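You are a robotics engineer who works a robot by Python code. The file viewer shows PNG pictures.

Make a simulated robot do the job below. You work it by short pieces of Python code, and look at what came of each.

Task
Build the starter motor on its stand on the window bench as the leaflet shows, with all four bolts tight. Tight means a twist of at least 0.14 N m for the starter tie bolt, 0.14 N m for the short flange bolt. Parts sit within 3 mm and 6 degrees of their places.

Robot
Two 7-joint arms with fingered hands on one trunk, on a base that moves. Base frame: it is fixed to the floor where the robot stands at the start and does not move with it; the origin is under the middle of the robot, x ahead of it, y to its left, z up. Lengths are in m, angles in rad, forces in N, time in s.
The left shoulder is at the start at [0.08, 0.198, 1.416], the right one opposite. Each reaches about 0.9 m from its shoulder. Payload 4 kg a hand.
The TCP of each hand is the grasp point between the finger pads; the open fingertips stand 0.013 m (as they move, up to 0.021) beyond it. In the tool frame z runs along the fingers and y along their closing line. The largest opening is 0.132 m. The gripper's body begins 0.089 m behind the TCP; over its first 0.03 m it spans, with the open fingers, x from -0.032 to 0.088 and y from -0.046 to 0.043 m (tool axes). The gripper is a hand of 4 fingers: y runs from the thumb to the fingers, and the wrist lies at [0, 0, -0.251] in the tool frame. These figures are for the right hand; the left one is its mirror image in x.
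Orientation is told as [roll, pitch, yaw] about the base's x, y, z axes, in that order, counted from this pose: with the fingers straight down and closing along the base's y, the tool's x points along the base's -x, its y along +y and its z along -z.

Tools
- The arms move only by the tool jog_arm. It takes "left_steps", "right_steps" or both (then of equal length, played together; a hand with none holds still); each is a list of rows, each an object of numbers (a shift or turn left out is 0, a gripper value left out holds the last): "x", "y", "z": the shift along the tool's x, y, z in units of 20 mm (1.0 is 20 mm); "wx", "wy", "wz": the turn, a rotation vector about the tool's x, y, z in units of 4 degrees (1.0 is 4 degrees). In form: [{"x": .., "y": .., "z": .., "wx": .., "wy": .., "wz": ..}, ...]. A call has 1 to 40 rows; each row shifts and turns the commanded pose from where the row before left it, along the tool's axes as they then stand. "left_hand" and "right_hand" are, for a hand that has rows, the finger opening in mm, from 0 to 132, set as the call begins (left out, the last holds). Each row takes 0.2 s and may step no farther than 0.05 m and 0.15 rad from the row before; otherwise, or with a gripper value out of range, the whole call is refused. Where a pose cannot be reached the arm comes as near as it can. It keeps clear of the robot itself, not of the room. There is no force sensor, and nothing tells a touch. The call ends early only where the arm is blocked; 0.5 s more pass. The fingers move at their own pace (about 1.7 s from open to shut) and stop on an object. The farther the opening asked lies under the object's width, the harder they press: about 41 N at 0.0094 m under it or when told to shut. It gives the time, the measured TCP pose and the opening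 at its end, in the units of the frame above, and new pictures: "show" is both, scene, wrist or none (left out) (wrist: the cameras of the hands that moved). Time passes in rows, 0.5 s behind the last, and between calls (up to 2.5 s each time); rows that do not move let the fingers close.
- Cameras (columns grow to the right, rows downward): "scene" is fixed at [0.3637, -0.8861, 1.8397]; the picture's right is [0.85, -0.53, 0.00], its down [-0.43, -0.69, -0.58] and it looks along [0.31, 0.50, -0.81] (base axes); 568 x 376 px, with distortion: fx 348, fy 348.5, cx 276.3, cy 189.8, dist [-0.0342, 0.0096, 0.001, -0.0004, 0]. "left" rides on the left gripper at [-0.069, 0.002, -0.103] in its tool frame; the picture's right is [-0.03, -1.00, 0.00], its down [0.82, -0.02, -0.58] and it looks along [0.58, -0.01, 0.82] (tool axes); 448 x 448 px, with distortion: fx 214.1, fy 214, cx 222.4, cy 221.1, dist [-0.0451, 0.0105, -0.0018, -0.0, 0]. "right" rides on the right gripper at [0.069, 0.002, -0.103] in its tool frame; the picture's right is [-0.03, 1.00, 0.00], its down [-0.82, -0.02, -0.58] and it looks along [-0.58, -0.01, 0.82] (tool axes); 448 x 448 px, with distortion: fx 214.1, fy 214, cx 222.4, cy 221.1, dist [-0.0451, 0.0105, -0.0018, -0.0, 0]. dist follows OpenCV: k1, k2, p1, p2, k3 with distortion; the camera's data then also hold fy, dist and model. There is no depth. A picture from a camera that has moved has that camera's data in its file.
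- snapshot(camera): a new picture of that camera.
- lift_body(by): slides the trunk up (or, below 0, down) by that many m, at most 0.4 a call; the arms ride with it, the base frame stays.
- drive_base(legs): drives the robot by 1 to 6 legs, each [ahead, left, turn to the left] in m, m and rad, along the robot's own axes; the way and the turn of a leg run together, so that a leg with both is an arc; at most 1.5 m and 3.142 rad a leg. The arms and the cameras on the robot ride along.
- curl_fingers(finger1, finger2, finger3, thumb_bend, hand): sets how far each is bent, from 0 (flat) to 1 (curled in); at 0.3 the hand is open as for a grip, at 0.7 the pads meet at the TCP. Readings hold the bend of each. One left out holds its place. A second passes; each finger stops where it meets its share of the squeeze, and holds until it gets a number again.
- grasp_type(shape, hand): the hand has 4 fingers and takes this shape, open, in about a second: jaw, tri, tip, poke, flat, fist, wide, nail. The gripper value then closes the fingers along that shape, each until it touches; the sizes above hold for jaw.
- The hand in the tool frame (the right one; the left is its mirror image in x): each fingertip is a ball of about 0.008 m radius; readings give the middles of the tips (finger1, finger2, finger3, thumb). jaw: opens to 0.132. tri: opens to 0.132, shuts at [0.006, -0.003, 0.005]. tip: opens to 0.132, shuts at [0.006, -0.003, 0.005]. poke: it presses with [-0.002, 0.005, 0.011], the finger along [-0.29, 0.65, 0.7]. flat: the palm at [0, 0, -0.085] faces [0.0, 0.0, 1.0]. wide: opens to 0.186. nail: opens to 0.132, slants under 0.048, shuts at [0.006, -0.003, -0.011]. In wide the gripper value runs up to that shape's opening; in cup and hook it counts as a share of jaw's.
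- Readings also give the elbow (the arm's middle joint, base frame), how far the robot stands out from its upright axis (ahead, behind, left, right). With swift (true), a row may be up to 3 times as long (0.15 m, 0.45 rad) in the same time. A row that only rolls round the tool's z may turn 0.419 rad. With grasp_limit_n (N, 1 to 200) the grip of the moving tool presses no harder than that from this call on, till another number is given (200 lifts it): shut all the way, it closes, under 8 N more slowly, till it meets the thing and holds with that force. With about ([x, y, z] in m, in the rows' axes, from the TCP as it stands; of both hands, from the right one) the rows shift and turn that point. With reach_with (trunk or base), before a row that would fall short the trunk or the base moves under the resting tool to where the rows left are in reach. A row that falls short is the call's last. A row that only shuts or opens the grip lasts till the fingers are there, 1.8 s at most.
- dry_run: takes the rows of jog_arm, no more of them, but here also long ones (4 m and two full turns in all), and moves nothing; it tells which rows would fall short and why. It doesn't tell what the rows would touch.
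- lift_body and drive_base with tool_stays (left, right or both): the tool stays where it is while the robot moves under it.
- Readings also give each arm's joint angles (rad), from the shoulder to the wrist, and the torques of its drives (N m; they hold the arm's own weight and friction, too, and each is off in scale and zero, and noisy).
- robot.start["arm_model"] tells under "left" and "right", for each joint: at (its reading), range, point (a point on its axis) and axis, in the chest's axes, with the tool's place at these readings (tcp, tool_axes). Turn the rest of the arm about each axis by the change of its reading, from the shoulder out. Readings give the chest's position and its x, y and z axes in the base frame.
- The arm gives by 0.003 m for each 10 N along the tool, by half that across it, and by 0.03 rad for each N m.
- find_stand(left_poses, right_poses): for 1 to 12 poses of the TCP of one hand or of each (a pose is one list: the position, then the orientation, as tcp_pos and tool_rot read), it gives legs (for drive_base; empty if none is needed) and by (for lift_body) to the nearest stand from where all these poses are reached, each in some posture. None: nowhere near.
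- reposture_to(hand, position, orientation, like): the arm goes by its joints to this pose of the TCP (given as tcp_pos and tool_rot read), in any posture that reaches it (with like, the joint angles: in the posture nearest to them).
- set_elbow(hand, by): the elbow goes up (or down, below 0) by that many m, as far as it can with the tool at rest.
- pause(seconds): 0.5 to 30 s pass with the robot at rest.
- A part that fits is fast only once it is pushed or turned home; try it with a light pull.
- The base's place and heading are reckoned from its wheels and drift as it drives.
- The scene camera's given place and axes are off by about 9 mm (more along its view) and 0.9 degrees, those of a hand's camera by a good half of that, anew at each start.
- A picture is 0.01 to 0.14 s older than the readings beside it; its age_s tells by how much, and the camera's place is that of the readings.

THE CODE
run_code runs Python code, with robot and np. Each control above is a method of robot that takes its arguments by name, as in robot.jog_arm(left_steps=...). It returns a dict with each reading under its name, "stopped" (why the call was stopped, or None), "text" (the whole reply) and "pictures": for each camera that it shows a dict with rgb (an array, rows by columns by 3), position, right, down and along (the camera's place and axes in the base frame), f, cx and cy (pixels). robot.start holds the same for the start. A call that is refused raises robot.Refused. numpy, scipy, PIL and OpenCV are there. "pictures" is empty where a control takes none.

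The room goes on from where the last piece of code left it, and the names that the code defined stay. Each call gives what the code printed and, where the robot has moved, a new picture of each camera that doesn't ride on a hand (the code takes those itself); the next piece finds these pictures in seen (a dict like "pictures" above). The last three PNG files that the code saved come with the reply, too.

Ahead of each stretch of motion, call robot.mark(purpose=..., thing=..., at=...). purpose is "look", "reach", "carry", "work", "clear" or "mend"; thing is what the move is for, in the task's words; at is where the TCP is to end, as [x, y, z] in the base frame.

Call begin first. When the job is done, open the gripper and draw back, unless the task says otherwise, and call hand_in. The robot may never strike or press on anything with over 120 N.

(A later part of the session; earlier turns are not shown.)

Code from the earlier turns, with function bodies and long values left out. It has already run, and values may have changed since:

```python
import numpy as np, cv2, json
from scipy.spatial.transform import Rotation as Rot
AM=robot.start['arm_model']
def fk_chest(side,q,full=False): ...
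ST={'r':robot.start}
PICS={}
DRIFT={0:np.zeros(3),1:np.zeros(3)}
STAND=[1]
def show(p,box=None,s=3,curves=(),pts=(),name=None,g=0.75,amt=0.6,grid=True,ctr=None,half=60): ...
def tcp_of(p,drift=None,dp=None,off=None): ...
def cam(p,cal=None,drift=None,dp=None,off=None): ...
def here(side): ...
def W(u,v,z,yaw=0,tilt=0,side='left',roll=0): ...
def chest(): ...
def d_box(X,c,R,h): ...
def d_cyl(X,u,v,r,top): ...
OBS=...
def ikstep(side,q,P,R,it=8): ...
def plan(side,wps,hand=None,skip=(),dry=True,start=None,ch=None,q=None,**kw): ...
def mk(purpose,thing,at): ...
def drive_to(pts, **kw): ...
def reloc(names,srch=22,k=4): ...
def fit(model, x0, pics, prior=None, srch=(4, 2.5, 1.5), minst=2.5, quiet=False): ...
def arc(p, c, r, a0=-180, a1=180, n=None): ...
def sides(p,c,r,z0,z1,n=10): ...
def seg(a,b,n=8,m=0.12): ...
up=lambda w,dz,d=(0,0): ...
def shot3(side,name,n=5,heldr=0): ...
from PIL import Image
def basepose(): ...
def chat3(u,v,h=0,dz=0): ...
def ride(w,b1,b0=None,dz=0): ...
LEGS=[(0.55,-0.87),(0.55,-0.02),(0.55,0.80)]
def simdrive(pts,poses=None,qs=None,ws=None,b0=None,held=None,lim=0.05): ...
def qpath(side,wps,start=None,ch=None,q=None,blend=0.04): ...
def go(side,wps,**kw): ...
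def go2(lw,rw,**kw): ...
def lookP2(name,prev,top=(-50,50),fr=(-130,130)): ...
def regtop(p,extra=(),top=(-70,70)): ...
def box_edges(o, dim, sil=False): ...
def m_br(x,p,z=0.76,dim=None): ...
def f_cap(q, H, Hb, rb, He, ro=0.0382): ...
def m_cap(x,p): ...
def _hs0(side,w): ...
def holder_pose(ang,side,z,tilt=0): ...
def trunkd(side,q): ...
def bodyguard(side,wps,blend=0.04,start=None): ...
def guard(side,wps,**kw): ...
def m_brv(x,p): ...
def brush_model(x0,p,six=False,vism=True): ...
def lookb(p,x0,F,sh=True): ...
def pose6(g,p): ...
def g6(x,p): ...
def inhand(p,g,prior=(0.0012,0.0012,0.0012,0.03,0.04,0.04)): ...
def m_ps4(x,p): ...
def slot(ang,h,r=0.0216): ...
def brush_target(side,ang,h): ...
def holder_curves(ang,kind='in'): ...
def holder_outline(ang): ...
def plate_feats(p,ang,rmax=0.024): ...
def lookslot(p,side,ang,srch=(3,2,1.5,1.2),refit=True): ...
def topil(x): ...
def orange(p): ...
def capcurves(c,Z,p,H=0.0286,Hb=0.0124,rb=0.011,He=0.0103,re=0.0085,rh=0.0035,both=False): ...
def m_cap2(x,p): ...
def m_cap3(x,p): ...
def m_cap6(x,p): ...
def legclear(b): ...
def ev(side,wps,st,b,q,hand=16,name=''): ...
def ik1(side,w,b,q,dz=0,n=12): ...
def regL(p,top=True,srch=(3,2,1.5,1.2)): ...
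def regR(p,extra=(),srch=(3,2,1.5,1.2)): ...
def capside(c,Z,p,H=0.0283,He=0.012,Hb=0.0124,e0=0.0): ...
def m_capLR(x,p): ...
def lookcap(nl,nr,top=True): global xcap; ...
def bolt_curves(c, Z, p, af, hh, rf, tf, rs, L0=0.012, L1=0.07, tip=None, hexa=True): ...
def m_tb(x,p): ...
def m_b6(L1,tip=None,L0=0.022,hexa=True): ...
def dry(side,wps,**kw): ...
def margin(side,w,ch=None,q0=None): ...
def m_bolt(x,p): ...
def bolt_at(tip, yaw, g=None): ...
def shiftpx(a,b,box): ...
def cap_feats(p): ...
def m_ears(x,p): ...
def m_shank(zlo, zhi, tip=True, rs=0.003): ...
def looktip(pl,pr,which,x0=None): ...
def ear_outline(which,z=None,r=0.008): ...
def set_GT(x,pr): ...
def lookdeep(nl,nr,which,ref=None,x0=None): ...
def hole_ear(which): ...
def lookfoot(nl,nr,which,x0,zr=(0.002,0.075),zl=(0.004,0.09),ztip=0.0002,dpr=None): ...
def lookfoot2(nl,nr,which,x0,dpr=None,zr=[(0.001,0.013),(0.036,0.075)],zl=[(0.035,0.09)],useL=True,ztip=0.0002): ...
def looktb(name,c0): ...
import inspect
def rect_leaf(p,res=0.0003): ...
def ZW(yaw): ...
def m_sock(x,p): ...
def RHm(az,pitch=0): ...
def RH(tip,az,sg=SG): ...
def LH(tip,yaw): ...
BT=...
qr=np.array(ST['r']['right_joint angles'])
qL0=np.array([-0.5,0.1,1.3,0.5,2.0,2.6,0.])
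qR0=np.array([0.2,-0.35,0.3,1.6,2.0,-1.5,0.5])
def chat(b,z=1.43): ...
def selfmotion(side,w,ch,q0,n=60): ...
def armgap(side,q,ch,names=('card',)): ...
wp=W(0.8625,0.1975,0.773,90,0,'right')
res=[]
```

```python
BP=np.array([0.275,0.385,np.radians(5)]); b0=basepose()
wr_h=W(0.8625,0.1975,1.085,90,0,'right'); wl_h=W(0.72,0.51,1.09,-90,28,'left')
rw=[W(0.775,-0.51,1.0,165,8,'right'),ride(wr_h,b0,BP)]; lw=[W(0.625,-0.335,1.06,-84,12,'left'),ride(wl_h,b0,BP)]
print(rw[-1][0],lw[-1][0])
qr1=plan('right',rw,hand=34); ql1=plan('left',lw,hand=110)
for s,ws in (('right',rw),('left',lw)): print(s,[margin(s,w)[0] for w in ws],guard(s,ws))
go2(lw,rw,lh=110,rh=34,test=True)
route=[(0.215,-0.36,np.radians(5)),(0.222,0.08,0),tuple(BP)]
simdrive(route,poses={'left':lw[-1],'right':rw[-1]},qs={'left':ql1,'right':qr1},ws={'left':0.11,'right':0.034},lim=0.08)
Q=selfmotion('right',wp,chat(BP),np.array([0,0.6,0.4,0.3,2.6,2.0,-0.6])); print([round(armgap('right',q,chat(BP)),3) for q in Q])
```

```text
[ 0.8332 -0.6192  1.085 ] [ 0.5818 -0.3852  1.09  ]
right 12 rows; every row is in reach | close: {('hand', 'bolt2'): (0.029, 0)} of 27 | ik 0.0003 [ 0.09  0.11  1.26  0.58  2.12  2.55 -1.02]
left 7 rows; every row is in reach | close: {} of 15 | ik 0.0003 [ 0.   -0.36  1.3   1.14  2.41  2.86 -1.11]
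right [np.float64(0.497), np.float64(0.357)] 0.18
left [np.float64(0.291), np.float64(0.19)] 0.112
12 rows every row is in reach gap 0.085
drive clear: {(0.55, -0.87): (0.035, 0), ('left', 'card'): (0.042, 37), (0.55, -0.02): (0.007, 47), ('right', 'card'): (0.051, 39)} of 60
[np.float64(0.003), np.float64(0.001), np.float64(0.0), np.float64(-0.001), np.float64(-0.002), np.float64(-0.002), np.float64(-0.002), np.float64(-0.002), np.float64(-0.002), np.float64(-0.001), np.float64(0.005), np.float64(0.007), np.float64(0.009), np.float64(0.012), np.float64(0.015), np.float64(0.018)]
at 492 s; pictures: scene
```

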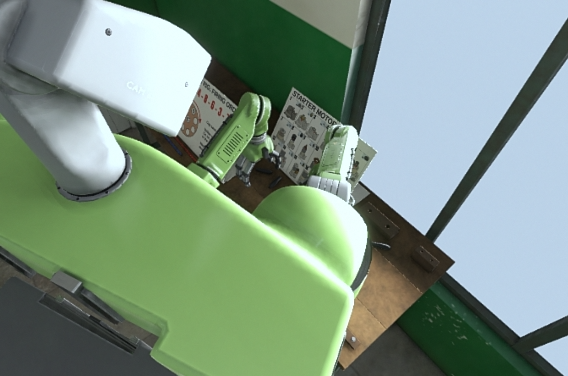

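```python
BP=np.array([0.27,0.385,np.radians(5)])
wr_h=W(0.8625,0.1975,1.085,90,0,'right'); wl_h=W(0.75,0.51,1.095,-90,28,'left')
rw=[W(0.775,-0.51,1.0,165,8,'right'),ride(wr_h,b0,BP)]; lw=[W(0.632,-0.335,1.06,-84,12,'left'),ride(wl_h,b0,BP)]
qr1=plan('right',rw,hand=34); ql1=plan('left',lw,hand=110)
for s,ws in (('right',rw),('left',lw)): print(s,[margin(s,w)[0] for w in ws],guard(s,ws))
route=[(0.20,-0.36,np.radians(3)),(0.205,0.17,0),tuple(BP)]
best=simdrive(route,poses={'left':lw[-1],'right':rw[-1]},qs={'left':ql1,'right':qr1},ws={'left':0.11,'right':0.034},lim=0.08)
assert min(v[0] for v in best.values())>0.02
mk('reach','socket wrench',wp[0])
r=go2(lw,rw,lh=110,rh=34)
```

```text
right 12 rows; every row is in reach | close: {('hand', 'bolt2'): (0.029, 0)} of 27 | ik 0.0003 [ 0.09  0.14  1.24  0.57  2.13  2.54 -1.02]
left 7 rows; every row is in reach | close: {} of 14 | ik 0.0003 [-0.   -0.17  1.19  1.07  2.41  2.86 -1.1 ]
right [np.float64(0.497), np.float64(0.374)] 0.184
left [np.float64(0.31), np.float64(0.24)] 0.138
drive clear: {(0.55, -0.87): (0.035, 0), ('left', 'card'): (0.047, 25), (0.55, -0.02): (0.038, 44), ('right', 'card'): (0.046, 40)} of 60
left 12 rows; at [ 0.6139 -0.3725  1.0936] err mm [-0.2 -0.7 -1.4] deg [ 0.28 -0.09 -0.22] grip 0.11 q [-0.003, -0.188, 1.173, 1.079, 2.477, 2.772, -1.045] t 494.9
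right 12 rows; at [ 0.8373 -0.6187  1.0842] err mm [-0.6 -1.4 -0.8] deg [ 0.15 -0.13 -0.06] grip 0.0339 q [0.089, 0.138, 1.134, 0.7, 2.096, 2.58, -1.045] t 494.9
at 495 s; pictures: scene
```

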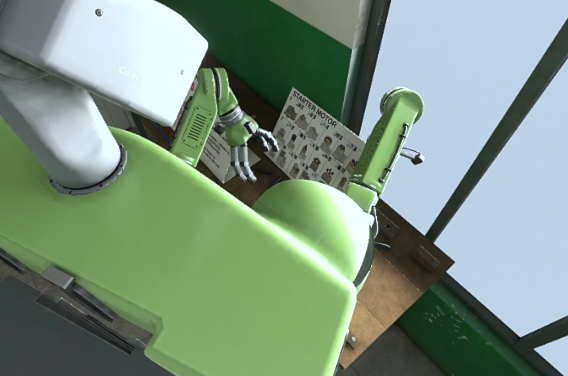

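```python
pl=shot3('left','L184',n=8); pr=shot3('right','R140',n=8)
Image.fromarray(np.hstack([show(pl,s=2),show(pr,s=2)])).save('a.png')
show(pl,ctr=[0.642,-0.475,0.985],half=70,s=9,name='b.png');
```

```text
b.png L184 box (136, 107, 276, 247) s 9
at 495 s; pictures: a.png, b.png
```

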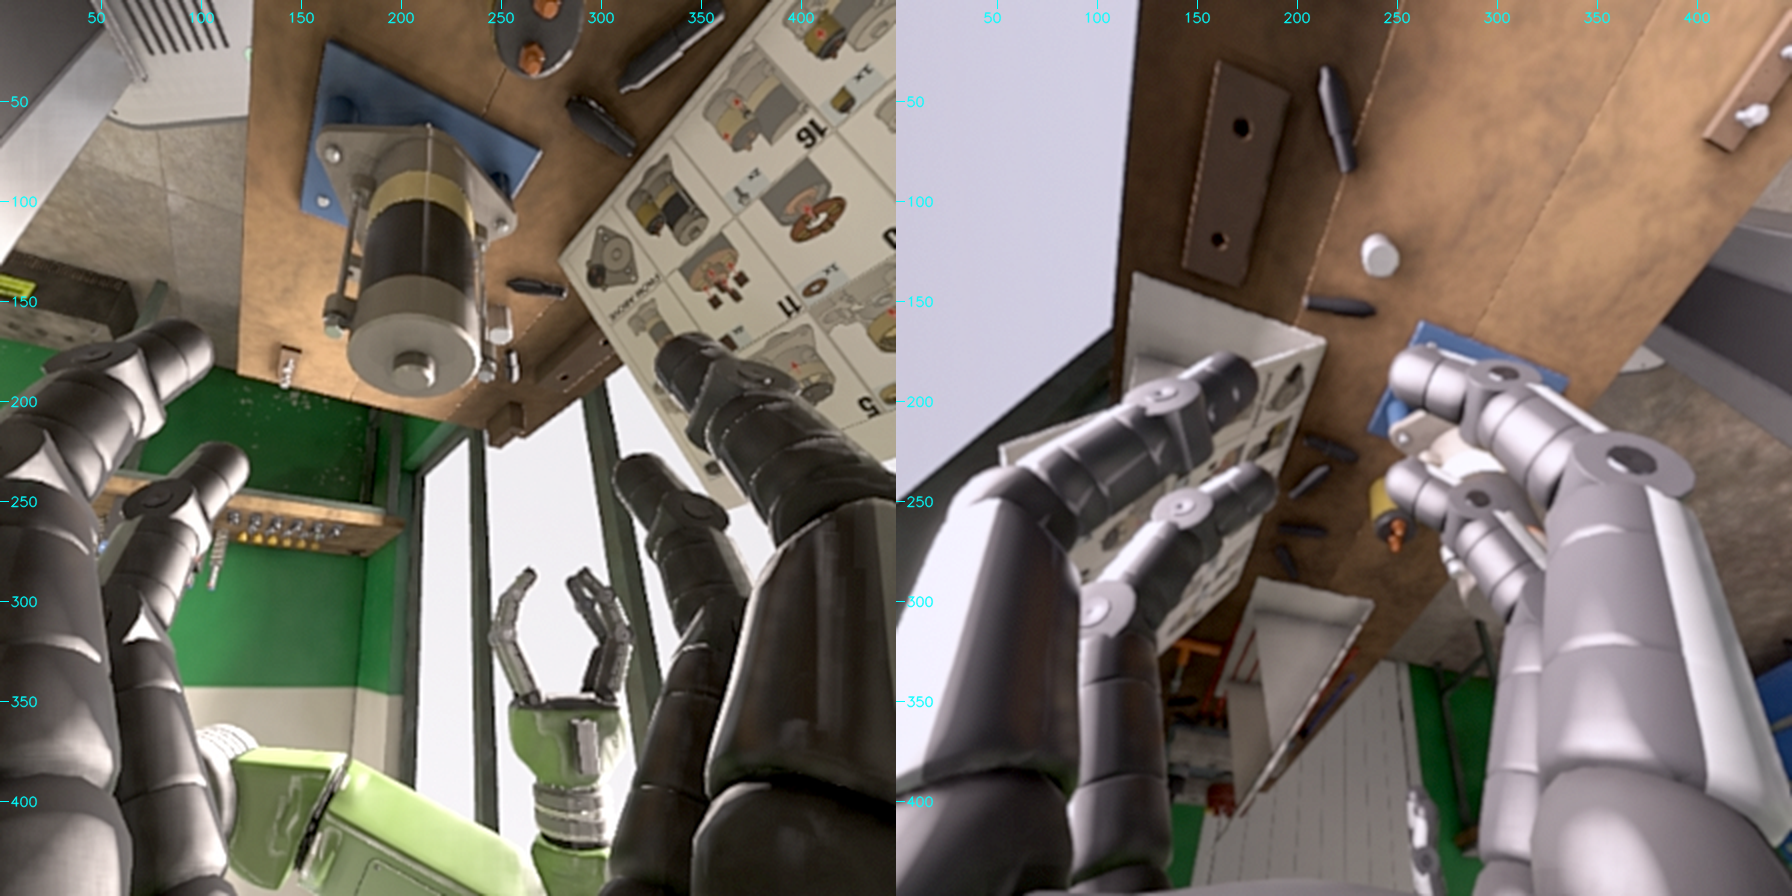

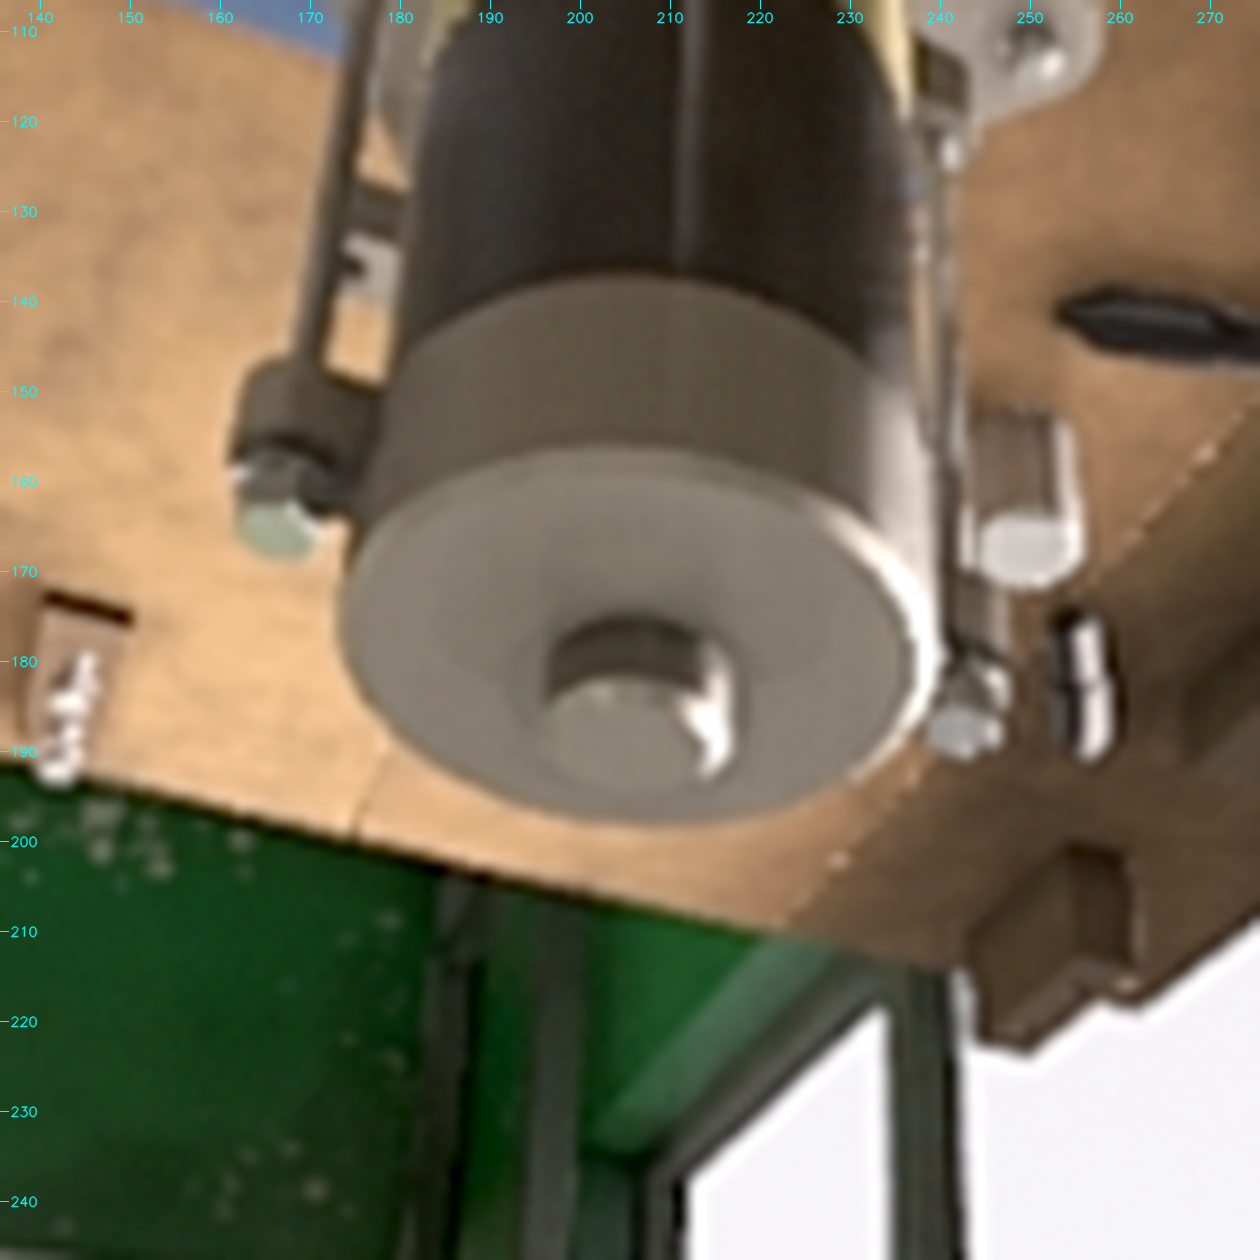

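```python
def armpts(side):
    C,CR=chest(); return fk_chest(side,np.array(ST['r'][side+'_joint angles']),True)[2]@CR.T+C
pp=armpts('right'); a,b=pp[4],pp[5]; d=(b-a)/np.linalg.norm(b-a); n=np.cross(d,np.cross([0,0,-1],d)); n/=np.linalg.norm(n)
P,R=here('right'); print(pp.round(3),P-0.251*R[:,2])
cs=[np.linspace(a-0.05*d,b,10)+k*n for k in (0,0.03,0.04,0.05,0.06)]
show(pl,box=(90,270,340,448),s=6,curves=cs,pts=[b-0.05*d+0.04*n,b-0.1*d+0.04*n,b-0.15*d+0.04*n,P],name='a.png');
```

```text
[[ 0.383 -0.805  1.533]
 [ 0.383 -0.805  1.433]
 [ 0.404 -0.797  1.266]
 [ 0.562 -0.731  1.251]
 [ 0.659 -0.692  1.256]
 [ 0.835 -0.619  1.338]
 [ 0.835 -0.618  1.268]] [ 0.8367 -0.6193  1.3352]
a.png L184 box (90, 270, 340, 448) s 6
at 495 s; pictures: a.png
```

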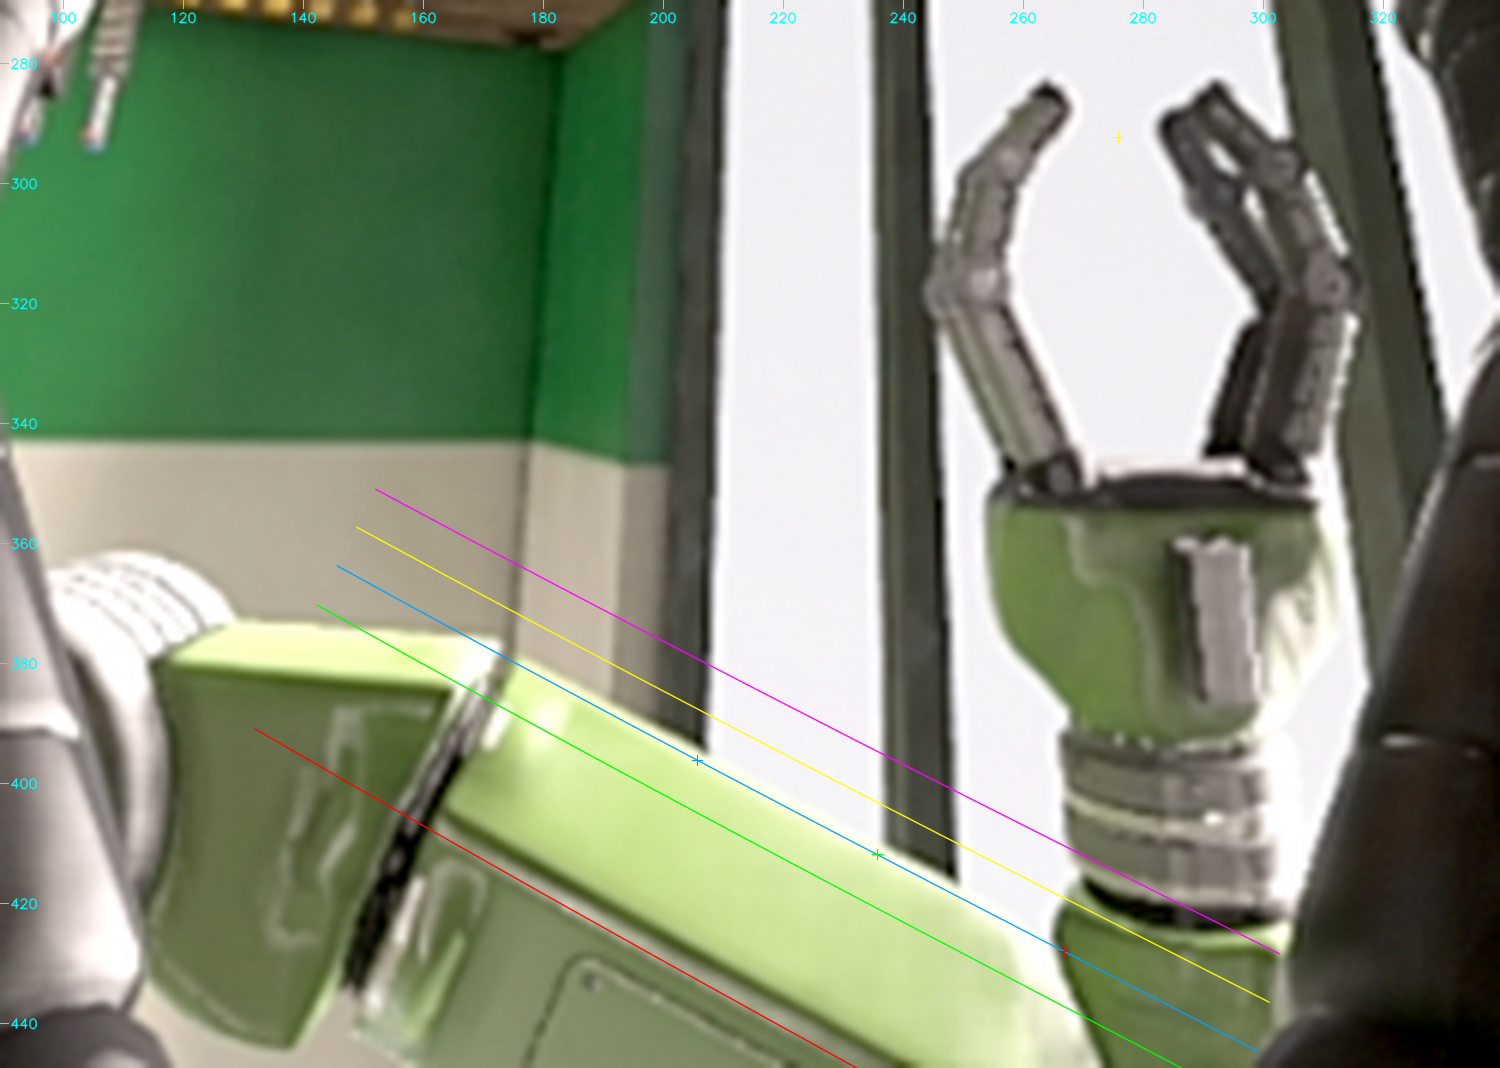

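```python
best=simdrive(route,lim=0.08); assert min(v[0] for v in best.values())>0.02
mk('reach','socket wrench',wp[0])
r=drive_to(route)
```

```text
drive clear: {(0.55, -0.87): (0.035, 0), ('left', 'card'): (0.046, 25), (0.55, -0.02): (0.038, 44), ('right', 'card'): (0.045, 40)} of 60
stand 14 chest [0.2901 0.3843 1.433 ] heading 0.197
at 502 s; pictures: scene
```

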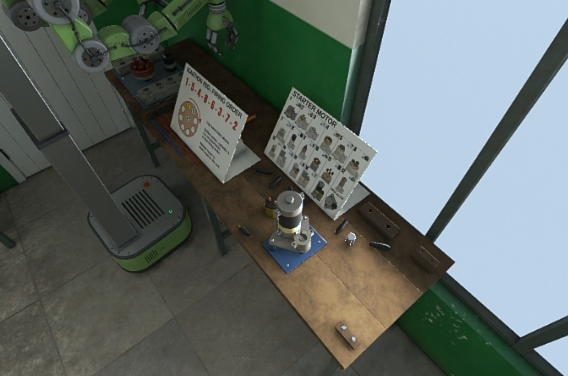

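```python
pl=shot3('left','L185',n=8); pr=shot3('right','R141',n=8)
wl=[seg([0.8625,0.102,0.769],[0.8625,0.2935,0.768],8,0),seg([0.80,0.102,0.769],[0.925,0.102,0.769],8,0)]
c,Rc,h=OBS['card'][1:]; cc=[c+sy*h[1]*Rc[:,1]+sz*h[2]*Rc[:,2] for sy,sz in ((-1,-1),(1,-1),(1,1),(-1,1),(-1,-1))]; cardc=[seg(cc[i],cc[i+1],10,0) for i in range(4)]
Image.fromarray(np.hstack([show(pl,s=2,curves=wl+cardc),show(pr,s=2,curves=wl+cardc)])).save('a.png'); print(basepose(),here('right')[0],here('left')[0])
```

```text
[0.2833 0.3811 0.0756] [0.8743 0.1842 1.0862] [0.7656 0.4986 1.0966]
at 502 s; pictures: a.png
```

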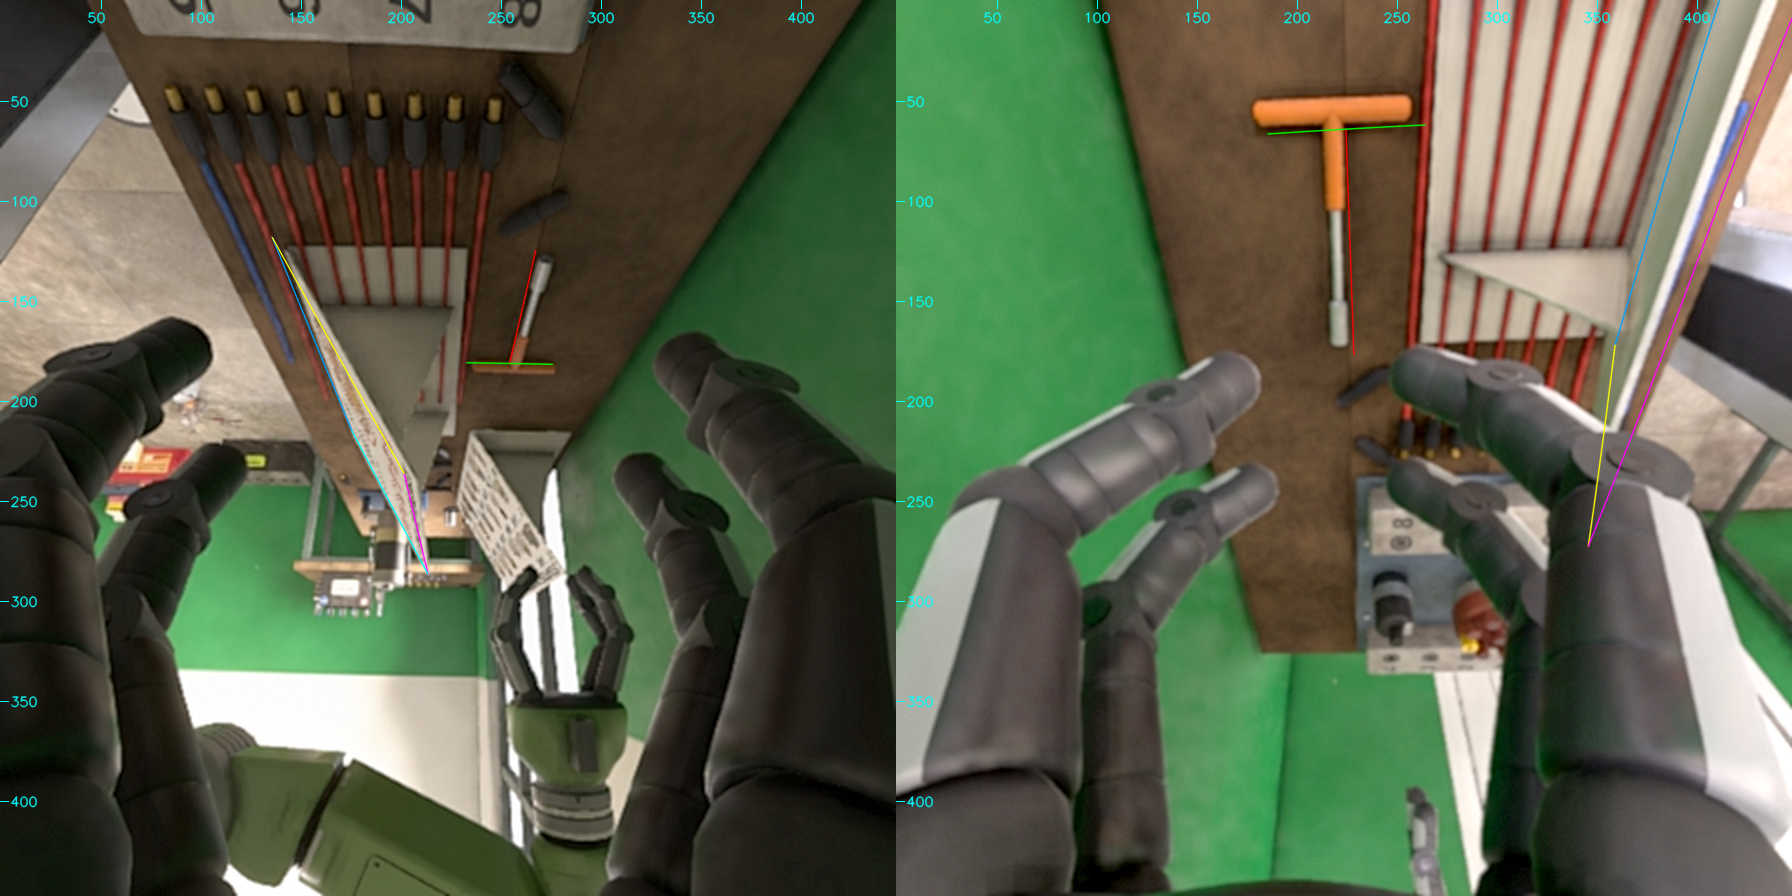

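```python
reloc(['L185','R141'],srch=14); print(DRIFT[STAND[0]],basepose())
Image.fromarray(np.hstack([show(pl,box=(120,100,320,300),s=4,curves=wl+cardc),show(pr,box=(120,10,320,210),s=4,curves=wl+cardc)])).save('a.png'); print(pl['dp'],pr['dp'])
```

```text
Traceback (most recent call last):
  File "code27", line 25, in reloc
    for n in names: print(n,link(n,k,srch,refs))
                            ~~~~^^^^^^^^^^^^^^^
  File "code27", line 17, in link
    c=sorted([(overlap(p,q),m) for m,q in PICS.items() if m!=n and m in (refs or used) and not q.get('nomatch')],key=lambda t:-t[0][0])[:k]
               ~~~~~~~^^^^^
  File "code27", line 9, in overlap
    o,R=cam(q); uv=pj(q,X); H,W_=q['rgb'].shape[:2]; c=(X-o)@R
        ~~~^^^
  File "code24", line 17, in cam
    R=Rc(p); return Bm.T@(np.array(p['position'])+R@c[:3]),Bm.T@R@Rot.from_rotvec(c[3:]).as_matrix()
TypeError: 'numpy.ndarray' object is not callable
at 502 s; pictures: none, as the robot has not moved
```

```python
import linecache,re
defs={}
for k in list(linecache.cache):
    if str(k).startswith('code'):
        src=''.join(linecache.cache[k][2])
        for m_ in re.finditer(r'^(?:def (\w+)\(|(\w+)=lambda)',src,re.M): defs[m_.group(1) or m_.group(2)]=k
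print(len(defs),[(n_,defs[n_]) for n_ in defs if not callable(globals().get(n_))])
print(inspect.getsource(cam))
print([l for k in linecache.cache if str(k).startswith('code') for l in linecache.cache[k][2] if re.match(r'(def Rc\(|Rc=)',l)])
```

```text
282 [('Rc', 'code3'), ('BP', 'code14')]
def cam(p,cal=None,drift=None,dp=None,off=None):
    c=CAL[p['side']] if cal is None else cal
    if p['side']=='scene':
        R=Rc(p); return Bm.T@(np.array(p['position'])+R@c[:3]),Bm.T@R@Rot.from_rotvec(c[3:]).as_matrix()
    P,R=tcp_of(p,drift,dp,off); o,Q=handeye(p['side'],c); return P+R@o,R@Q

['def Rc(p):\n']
at 502 s; pictures: none, as the robot has not moved
```

```python
import ast
BPK=BP.copy()
def restore(name):
    src=''.join(linecache.cache[defs[name]][2]); t=ast.parse(src)
    for nd in t.body:
        if (isinstance(nd,ast.FunctionDef) and nd.name==name) or (isinstance(nd,ast.Assign) and getattr(nd.targets[0],'id',None)==name and isinstance(nd.value,ast.Lambda)):
            exec(compile(ast.Module([nd],[]),defs[name],'exec'),globals()); print('restored',name)
restore('Rc'); restore('BP'); print(sorted(defs))
reloc(['L185','R141'],srch=14); print(DRIFT[STAND[0]],basepose())
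Image.fromarray(np.hstack([show(pl,box=(120,100,320,300),s=4,curves=wl+cardc),show(pr,box=(120,10,320,210),s=4,curves=wl+cardc)])).save('a.png'); print(pl['dp'],pr['dp'])
```

```text
restored Rc
restored BP
['BP', 'FM', 'Gfrom', 'Gof', 'Gpl', 'Gz', 'K', 'LH', 'R2rpy', 'RH', 'RHm', 'Rc', 'Rz_', 'TR', 'W', 'WG', 'WP', 'ZW', '_hs0', 'addm', 'arc', 'arcpath', 'armgap', 'armpose', 'armpts', 'axi', 'b2w', 'ballsil', 'basepose', 'bodyguard', 'bolt_at', 'bolt_curves', 'box_edges', 'bpose', 'brush_model', 'brush_target', 'brushpts', 'bz', 'cam', 'cap_feats', 'capcurves', 'capside', 'cardbox', 'cardcurves', 'cardfit', 'cardgrip', 'chat', 'chat3', 'chest', 'circ', 'clearance', 'crop', 'crv', 'curl', 'd_box', 'd_cyl', 'dense', 'driftT', 'drive_to', 'dry', 'dry2', 'dryrows', 'ear_outline', 'edgepts', 'err', 'ev', 'f_ar', 'f_ar2', 'f_c2', 'f_c3', 'f_cap', 'f_car', 'f_pin', 'f_pin2', 'f_pl', 'f_r', 'f_ring', 'f_ring2', 'f_t', 'f_t2', 'f_yk', 'feas', 'fingermask', 'fingmask', 'fit', 'fk_chest', 'footprint', 'fork_local', 'fromtool', 'fuse', 'g6', 'gear', 'go', 'go2', 'gradmap', 'gridimg', 'grip', 'guard', 'hand_for', 'hand_top', 'handeye', 'handgap', 'handspheres', 'hcurves', 'held', 'heldclear', 'here', 'holder', 'holder_curves', 'holder_outline', 'holder_pose', 'hole_ear', 'hp', 'ik1', 'ikstep', 'inhand', 'intool', 'j3pos', 'leaf_ortho', 'leafimg', 'leafplane', 'leg_to', 'legclear', 'link', 'look4', 'lookL', 'lookP', 'lookP2', 'lookR', 'lookar', 'lookb', 'lookcap', 'lookcov', 'lookdeep', 'lookfoot', 'lookfoot2', 'lookpl', 'lookring', 'lookslot', 'looktb', 'looktip', 'lookyk', 'm2', 'm_ar', 'm_b6', 'm_bolt', 'm_boss', 'm_br', 'm_brv', 'm_cap', 'm_cap2', 'm_cap3', 'm_cap6', 'm_capLR', 'm_car', 'm_cb', 'm_cov', 'm_cov2', 'm_cov3', 'm_cov4', 'm_cov5', 'm_covh', 'm_ears', 'm_floor', 'm_fork',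 'm_h2', 'm_hous', 'm_p2', 'm_p6', 'm_p7', 'm_pin', 'm_pin1', 'm_pin2', 'm_pins', 'm_pl', 'm_plh', 'm_ps', 'm_ps4', 'm_pt', 'm_pt0', 'm_ptA', 'm_rec', 'm_rim', 'm_ring', 'm_rs', 'm_rsL', 'm_shank', 'm_sock', 'm_tb', 'm_yk', 'm_yk2', 'margin', 'mark', 'match_leaf', 'match_table', 'mk', 'move', 'move2', 'onplane', 'ontoolx', 'onz', 'orange', 'orth2', 'ortho', 'overlap', 'pan', 'phase', 'pinchmask', 'pj', 'plan', 'plate_feats', 'plate_local', 'polar', 'pose', 'pose6', 'posed', 'proj', 'qpath', 'ray', 'rect_leaf', 'reg', 'regL', 'regR', 'regring', 'regringL', 'regtop', 'regyoke', 'rel', 'rel2', 'reloc', 'ride', 'rigid', 'ringc', 'ringreg', 'rows2', 'rpy2R', 'run', 'sample', 'scene', 'seg', 'selfmotion', 'set_GT', 'setcard', 'shaft', 'sharp', 'shiftpx', 'shot', 'shot2', 'shot3', 'show', 'sides', 'simdrive', 'slerpR', 'slot', 'snap', 'solveBA', 'stretch', 'subpix', 'tcp_of', 'tipres', 'tipsils', 'toolR', 'toolpt', 'topil', 'torows', 'tr', 'track', 'tri', 'trunkd', 'uc', 'und', 'up', 'upd', 'viewpose', 'vis', 'vis_h', 'w2b', 'wa', 'werr', 'whosees', 'woodortho', 'zoom']
L185 [('L5', 9, [-13.2, 10.3]), ('L80', 24, [-12.3, 10.1]), ('L52', 40, [-4.0, 4.8]), ('S0', 0, None)]
R141 [('L137', 11, [-11.9, 12.3]), ('R47', 4, [-8.7, 12.2]), ('L3', 0, None), ('R46', 0, None)]
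L185 [('L5', 27, [0.3, -0.1]), ('L80', 68, [-0.5, -0.0]), ('L52', 45, [0.2, -0.1]), ('S0', 3, [-0.2, -1.1])]
R141 [('L137', 65, [-0.6, 2.6]), ('R47', 12, [0.2, 2.7]), ('R46', 6, [-1.0, 2.3]), ('R77', 0, None)]
drift 14 [ 8.9 -0.9 13.5]
L185 [ 0.3 -1.1 -0.2  0.2 -3.5 -0.7]
R141 [-0.3  1.1  0.5  3.6  0.7 -0. ]
[ 0.0089 -0.0009  0.0135] [0.2676 0.3799 0.0955]
[ 0.0003 -0.0011 -0.0002  0.0002 -0.0035 -0.0007] [-0.0003  0.0011  0.0005  0.0036  0.0007 -0.    ]
at 502 s; pictures: a.png
```

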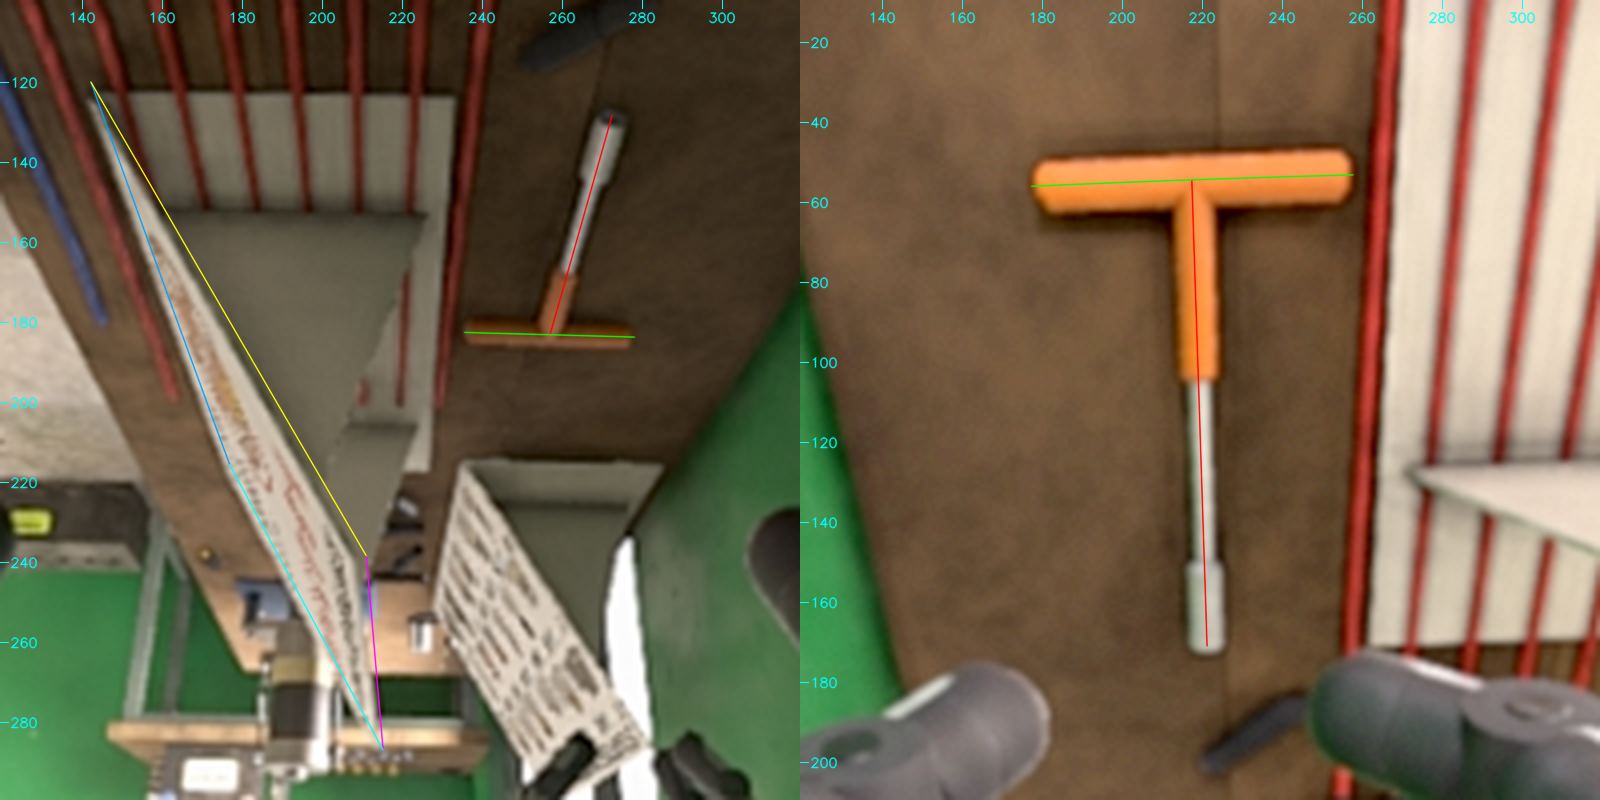

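```python
WD=dict(rs=0.0078,ls=0.042,rf=0.0053,l1=0.122,rv=0.0078,L=0.192,rh=0.0092,hl=0.0625)
def wr_curves(c,Z,p,D=None,parts='sSftvTh',zr=None):
    # c: socket tip centre, Z: x handle, z up the shaft
    D=D or WD; o=Z.T@(cam(p)[0]-c); q={'_o':o}; C=[]; top=o[2]>0
    if 's' in parts: C+=sides(q,[0,0,0],D['rs'],0.003,D['ls']-0.004,9)
    if 'S' in parts: C+=[arc(q,[0,0,0],D['rs'],-60,60,7) if top else arc(q,[0,0,0],D['rs'],120,240,7)]
    if 'f' in parts:
        for a,b in (zr or [(D['ls']+0.008,D['l1']-0.008)]): C+=sides(q,[0,0,0],D['rf'],a,b,max(4,int((b-a)/0.005)))
    if 't' in parts: C+=[arc(q,[0,0,D['l1']],D['rv'],-35,35,4)]
    if 'k' in parts: C+=[arc(q,[0,0,D['ls']],D['rs'],-35,35,4)]
    if 'v' in parts: C+=sides(q,[0,0,0],D['rv'],D['l1']+0.004,D['L']-0.018,10)
    M=np.array([[0,0,1.],[1,0,0],[0,1,0]]) # handle frame: its z is the wrench's x
    qh={'_o':M.T@(o-[0,0,D['L']])}
    if 'h' in parts:
        for a,b in ((-D['hl']+0.007,-0.014),(0.014,D['hl']-0.007)): C+=[k@M.T+[0,0,D['L']] for k in sides(qh,[0,0,0],D['rh'],a,b,8)]
    if 'T' in parts: C+=[np.linspace([s*D['hl'],0,D['L']-0.003],[s*D['hl'],0,D['L']+0.003],3) for s in (-1,1)]
    return [k@Z.T+c for k in C]
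KS=['rs','ls','rf','l1','rv','L','rh','hl']
def m_wl(x,p):
    D=dict(zip(KS,x[3:])); pit=(D['rh']-D['rs'])/D['L']; Z=ZW(x[2]); Z=Rot.from_rotvec(-pit*Z[:,0]).as_matrix()@Z
    return wr_curves(np.array([x[0],x[1],0.760+D['rs']]),Z,p,D,'sSftkvTh')
xw=fit(m_wl,[0.8625,0.2935,0]+[WD[k] for k in KS],[pr],prior=[0.01,0.01,0.05]+[0.002,0.004,0.002,0.004,0.002,0.004,0.002,0.003],srch=(3,2,1.5))
show(pr,box=(160,35,280,185),s=7,curves=m_wl(xw,pr),name='a.png')
wp=W(xw[0],xw[1]-0.096,0.773,90+np.degrees(xw[2]),0,'right')
Q=qpath('right',[wp]); print([round(armgap('right',q,chest()),3) for q in Q[::3]],Q[-1].round(2))
Q=selfmotion('right',wp,chest(),Q[-1]); print([round(armgap('right',q,chest()),3) for q in Q]); print(dry('right',[wp]))
```

```text
fit [861.9 293.3  -0.7   7.7  43.2   3.9 121.6   7.4 190.8   7.9  60.6] +- [0.28 0.63 2.28 0.33 1.01 0.26 0.98 0.25 0.65 0.15 0.51] rms px 0.17 n 115
a.png R141 box (160, 35, 280, 185) s 7
[np.float64(0.184), np.float64(0.165), np.float64(0.148), np.float64(0.132), np.float64(0.115), np.float64(0.096), np.float64(0.076), np.float64(0.057), np.float64(0.038), np.float64(0.02), np.float64(0.007)] [ 0.09  0.61  0.06  0.46  2.77  1.34 -0.37]
[np.float64(0.005), np.float64(0.003), np.float64(0.002), np.float64(0.002), np.float64(0.001), np.float64(0.001), np.float64(0.002), np.float64(0.002), np.float64(0.004), np.float64(0.006), np.float64(0.009), np.float64(0.011), np.float64(0.014), np.float64(0.016), np.float64(0.02), np.float64(0.023)]
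every row is in reach
at 502 s; pictures: scene, a.png
```

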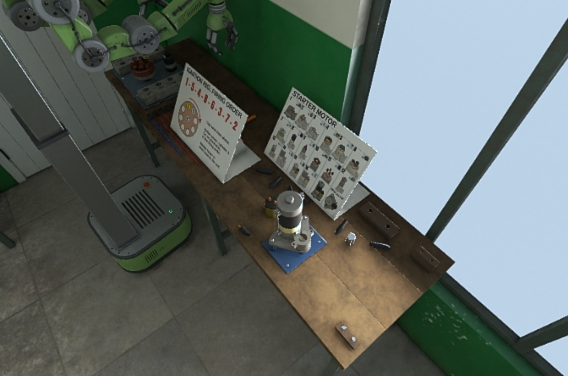

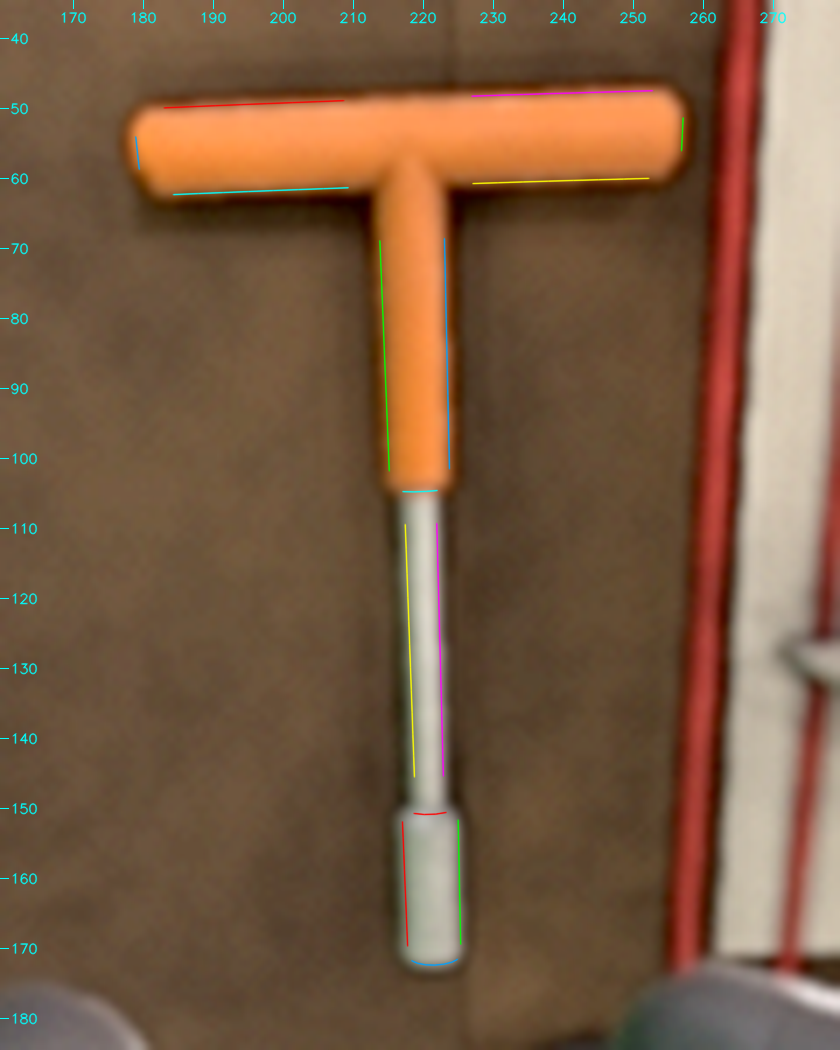

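```python
WD.update(rs=0.0078,ls=0.043,rf=0.0045,l1=0.1216,rv=0.0078,L=0.191,rh=0.0083,hl=0.0615)
w1=up(wp,0.04); plan('right',[w1],hand=34)
mk('reach','socket wrench',wp[0])
r=go('right',[w1],hand=34)
```

```text
right 9 rows; every row is in reach | close: {('arm', 'card'): (0.021, 27), ('hand', 'wrench'): (0.026, 27)} of 28 | ik 0.0003 [ 0.09  0.41  0.28  0.64  2.67  1.58 -0.46]
right 9 rows; at [0.862  0.1953 0.8124] err mm [ 0.1 -2.  -0.6] deg [-0.3   0.09 -0.05] grip 0.0339 q [0.08, 0.403, 0.29, 0.668, 2.651, 1.623, -0.468] t 504.1
at 504 s; pictures: scene
```

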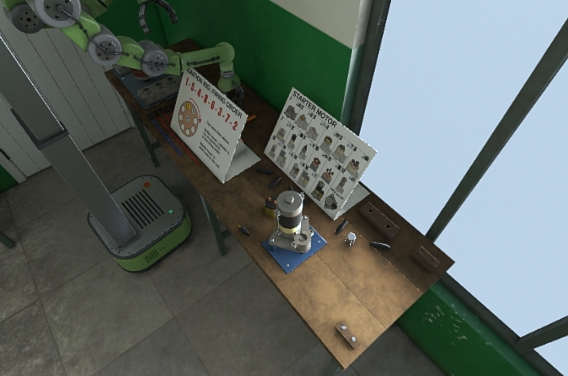

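```python
pl=shot3('left','L186',n=8); pr=shot3('right','R142',n=8); pl['dp']=PICS['L185']['dp'].copy()
q=np.array(ST['r']['right_joint angles']); print('gap now',armgap('right',q,chest()),chest()[0]); Q=qpath('right',[wp]); print('gap at grip',armgap('right',Q[-1],chest()),Q[-1].round(2))
pp=armpts('right'); a_,b_=pp[4],pp[5]; d_=(b_-a_)/np.linalg.norm(b_-a_); n_=np.cross(d_,np.cross([0,0,-1],d_)); n_/=np.linalg.norm(n_)
cs=[np.linspace(a_-0.05*d_,b_,10)+k*n_ for k in (0,0.03,0.04,0.05)]
c_,Rcd,h_=OBS['card'][1:]; edge=lambda v:c_+h_[2]*Rcd[:,2]+(v-c_[1])*Rcd[:,1]
Image.fromarray(np.hstack([show(pl,box=(150,190,300,340),s=6,curves=cs+cardc,pts=[edge(0.195)]),show(pr,s=2,curves=m_wl(xw,pr))[:896].repeat(1,0) if False else cv2.resize(show(pr,s=2,curves=m_wl(xw,pr)),(900,900))])).save('a.png')
```

```text
gap now 0.019201285391432135 [0.2743 0.3807 1.4246]
gap at grip -0.0006598135997762239 [ 0.08  0.56  0.11  0.52  2.74  1.4  -0.39]
at 504 s; pictures: a.png
```

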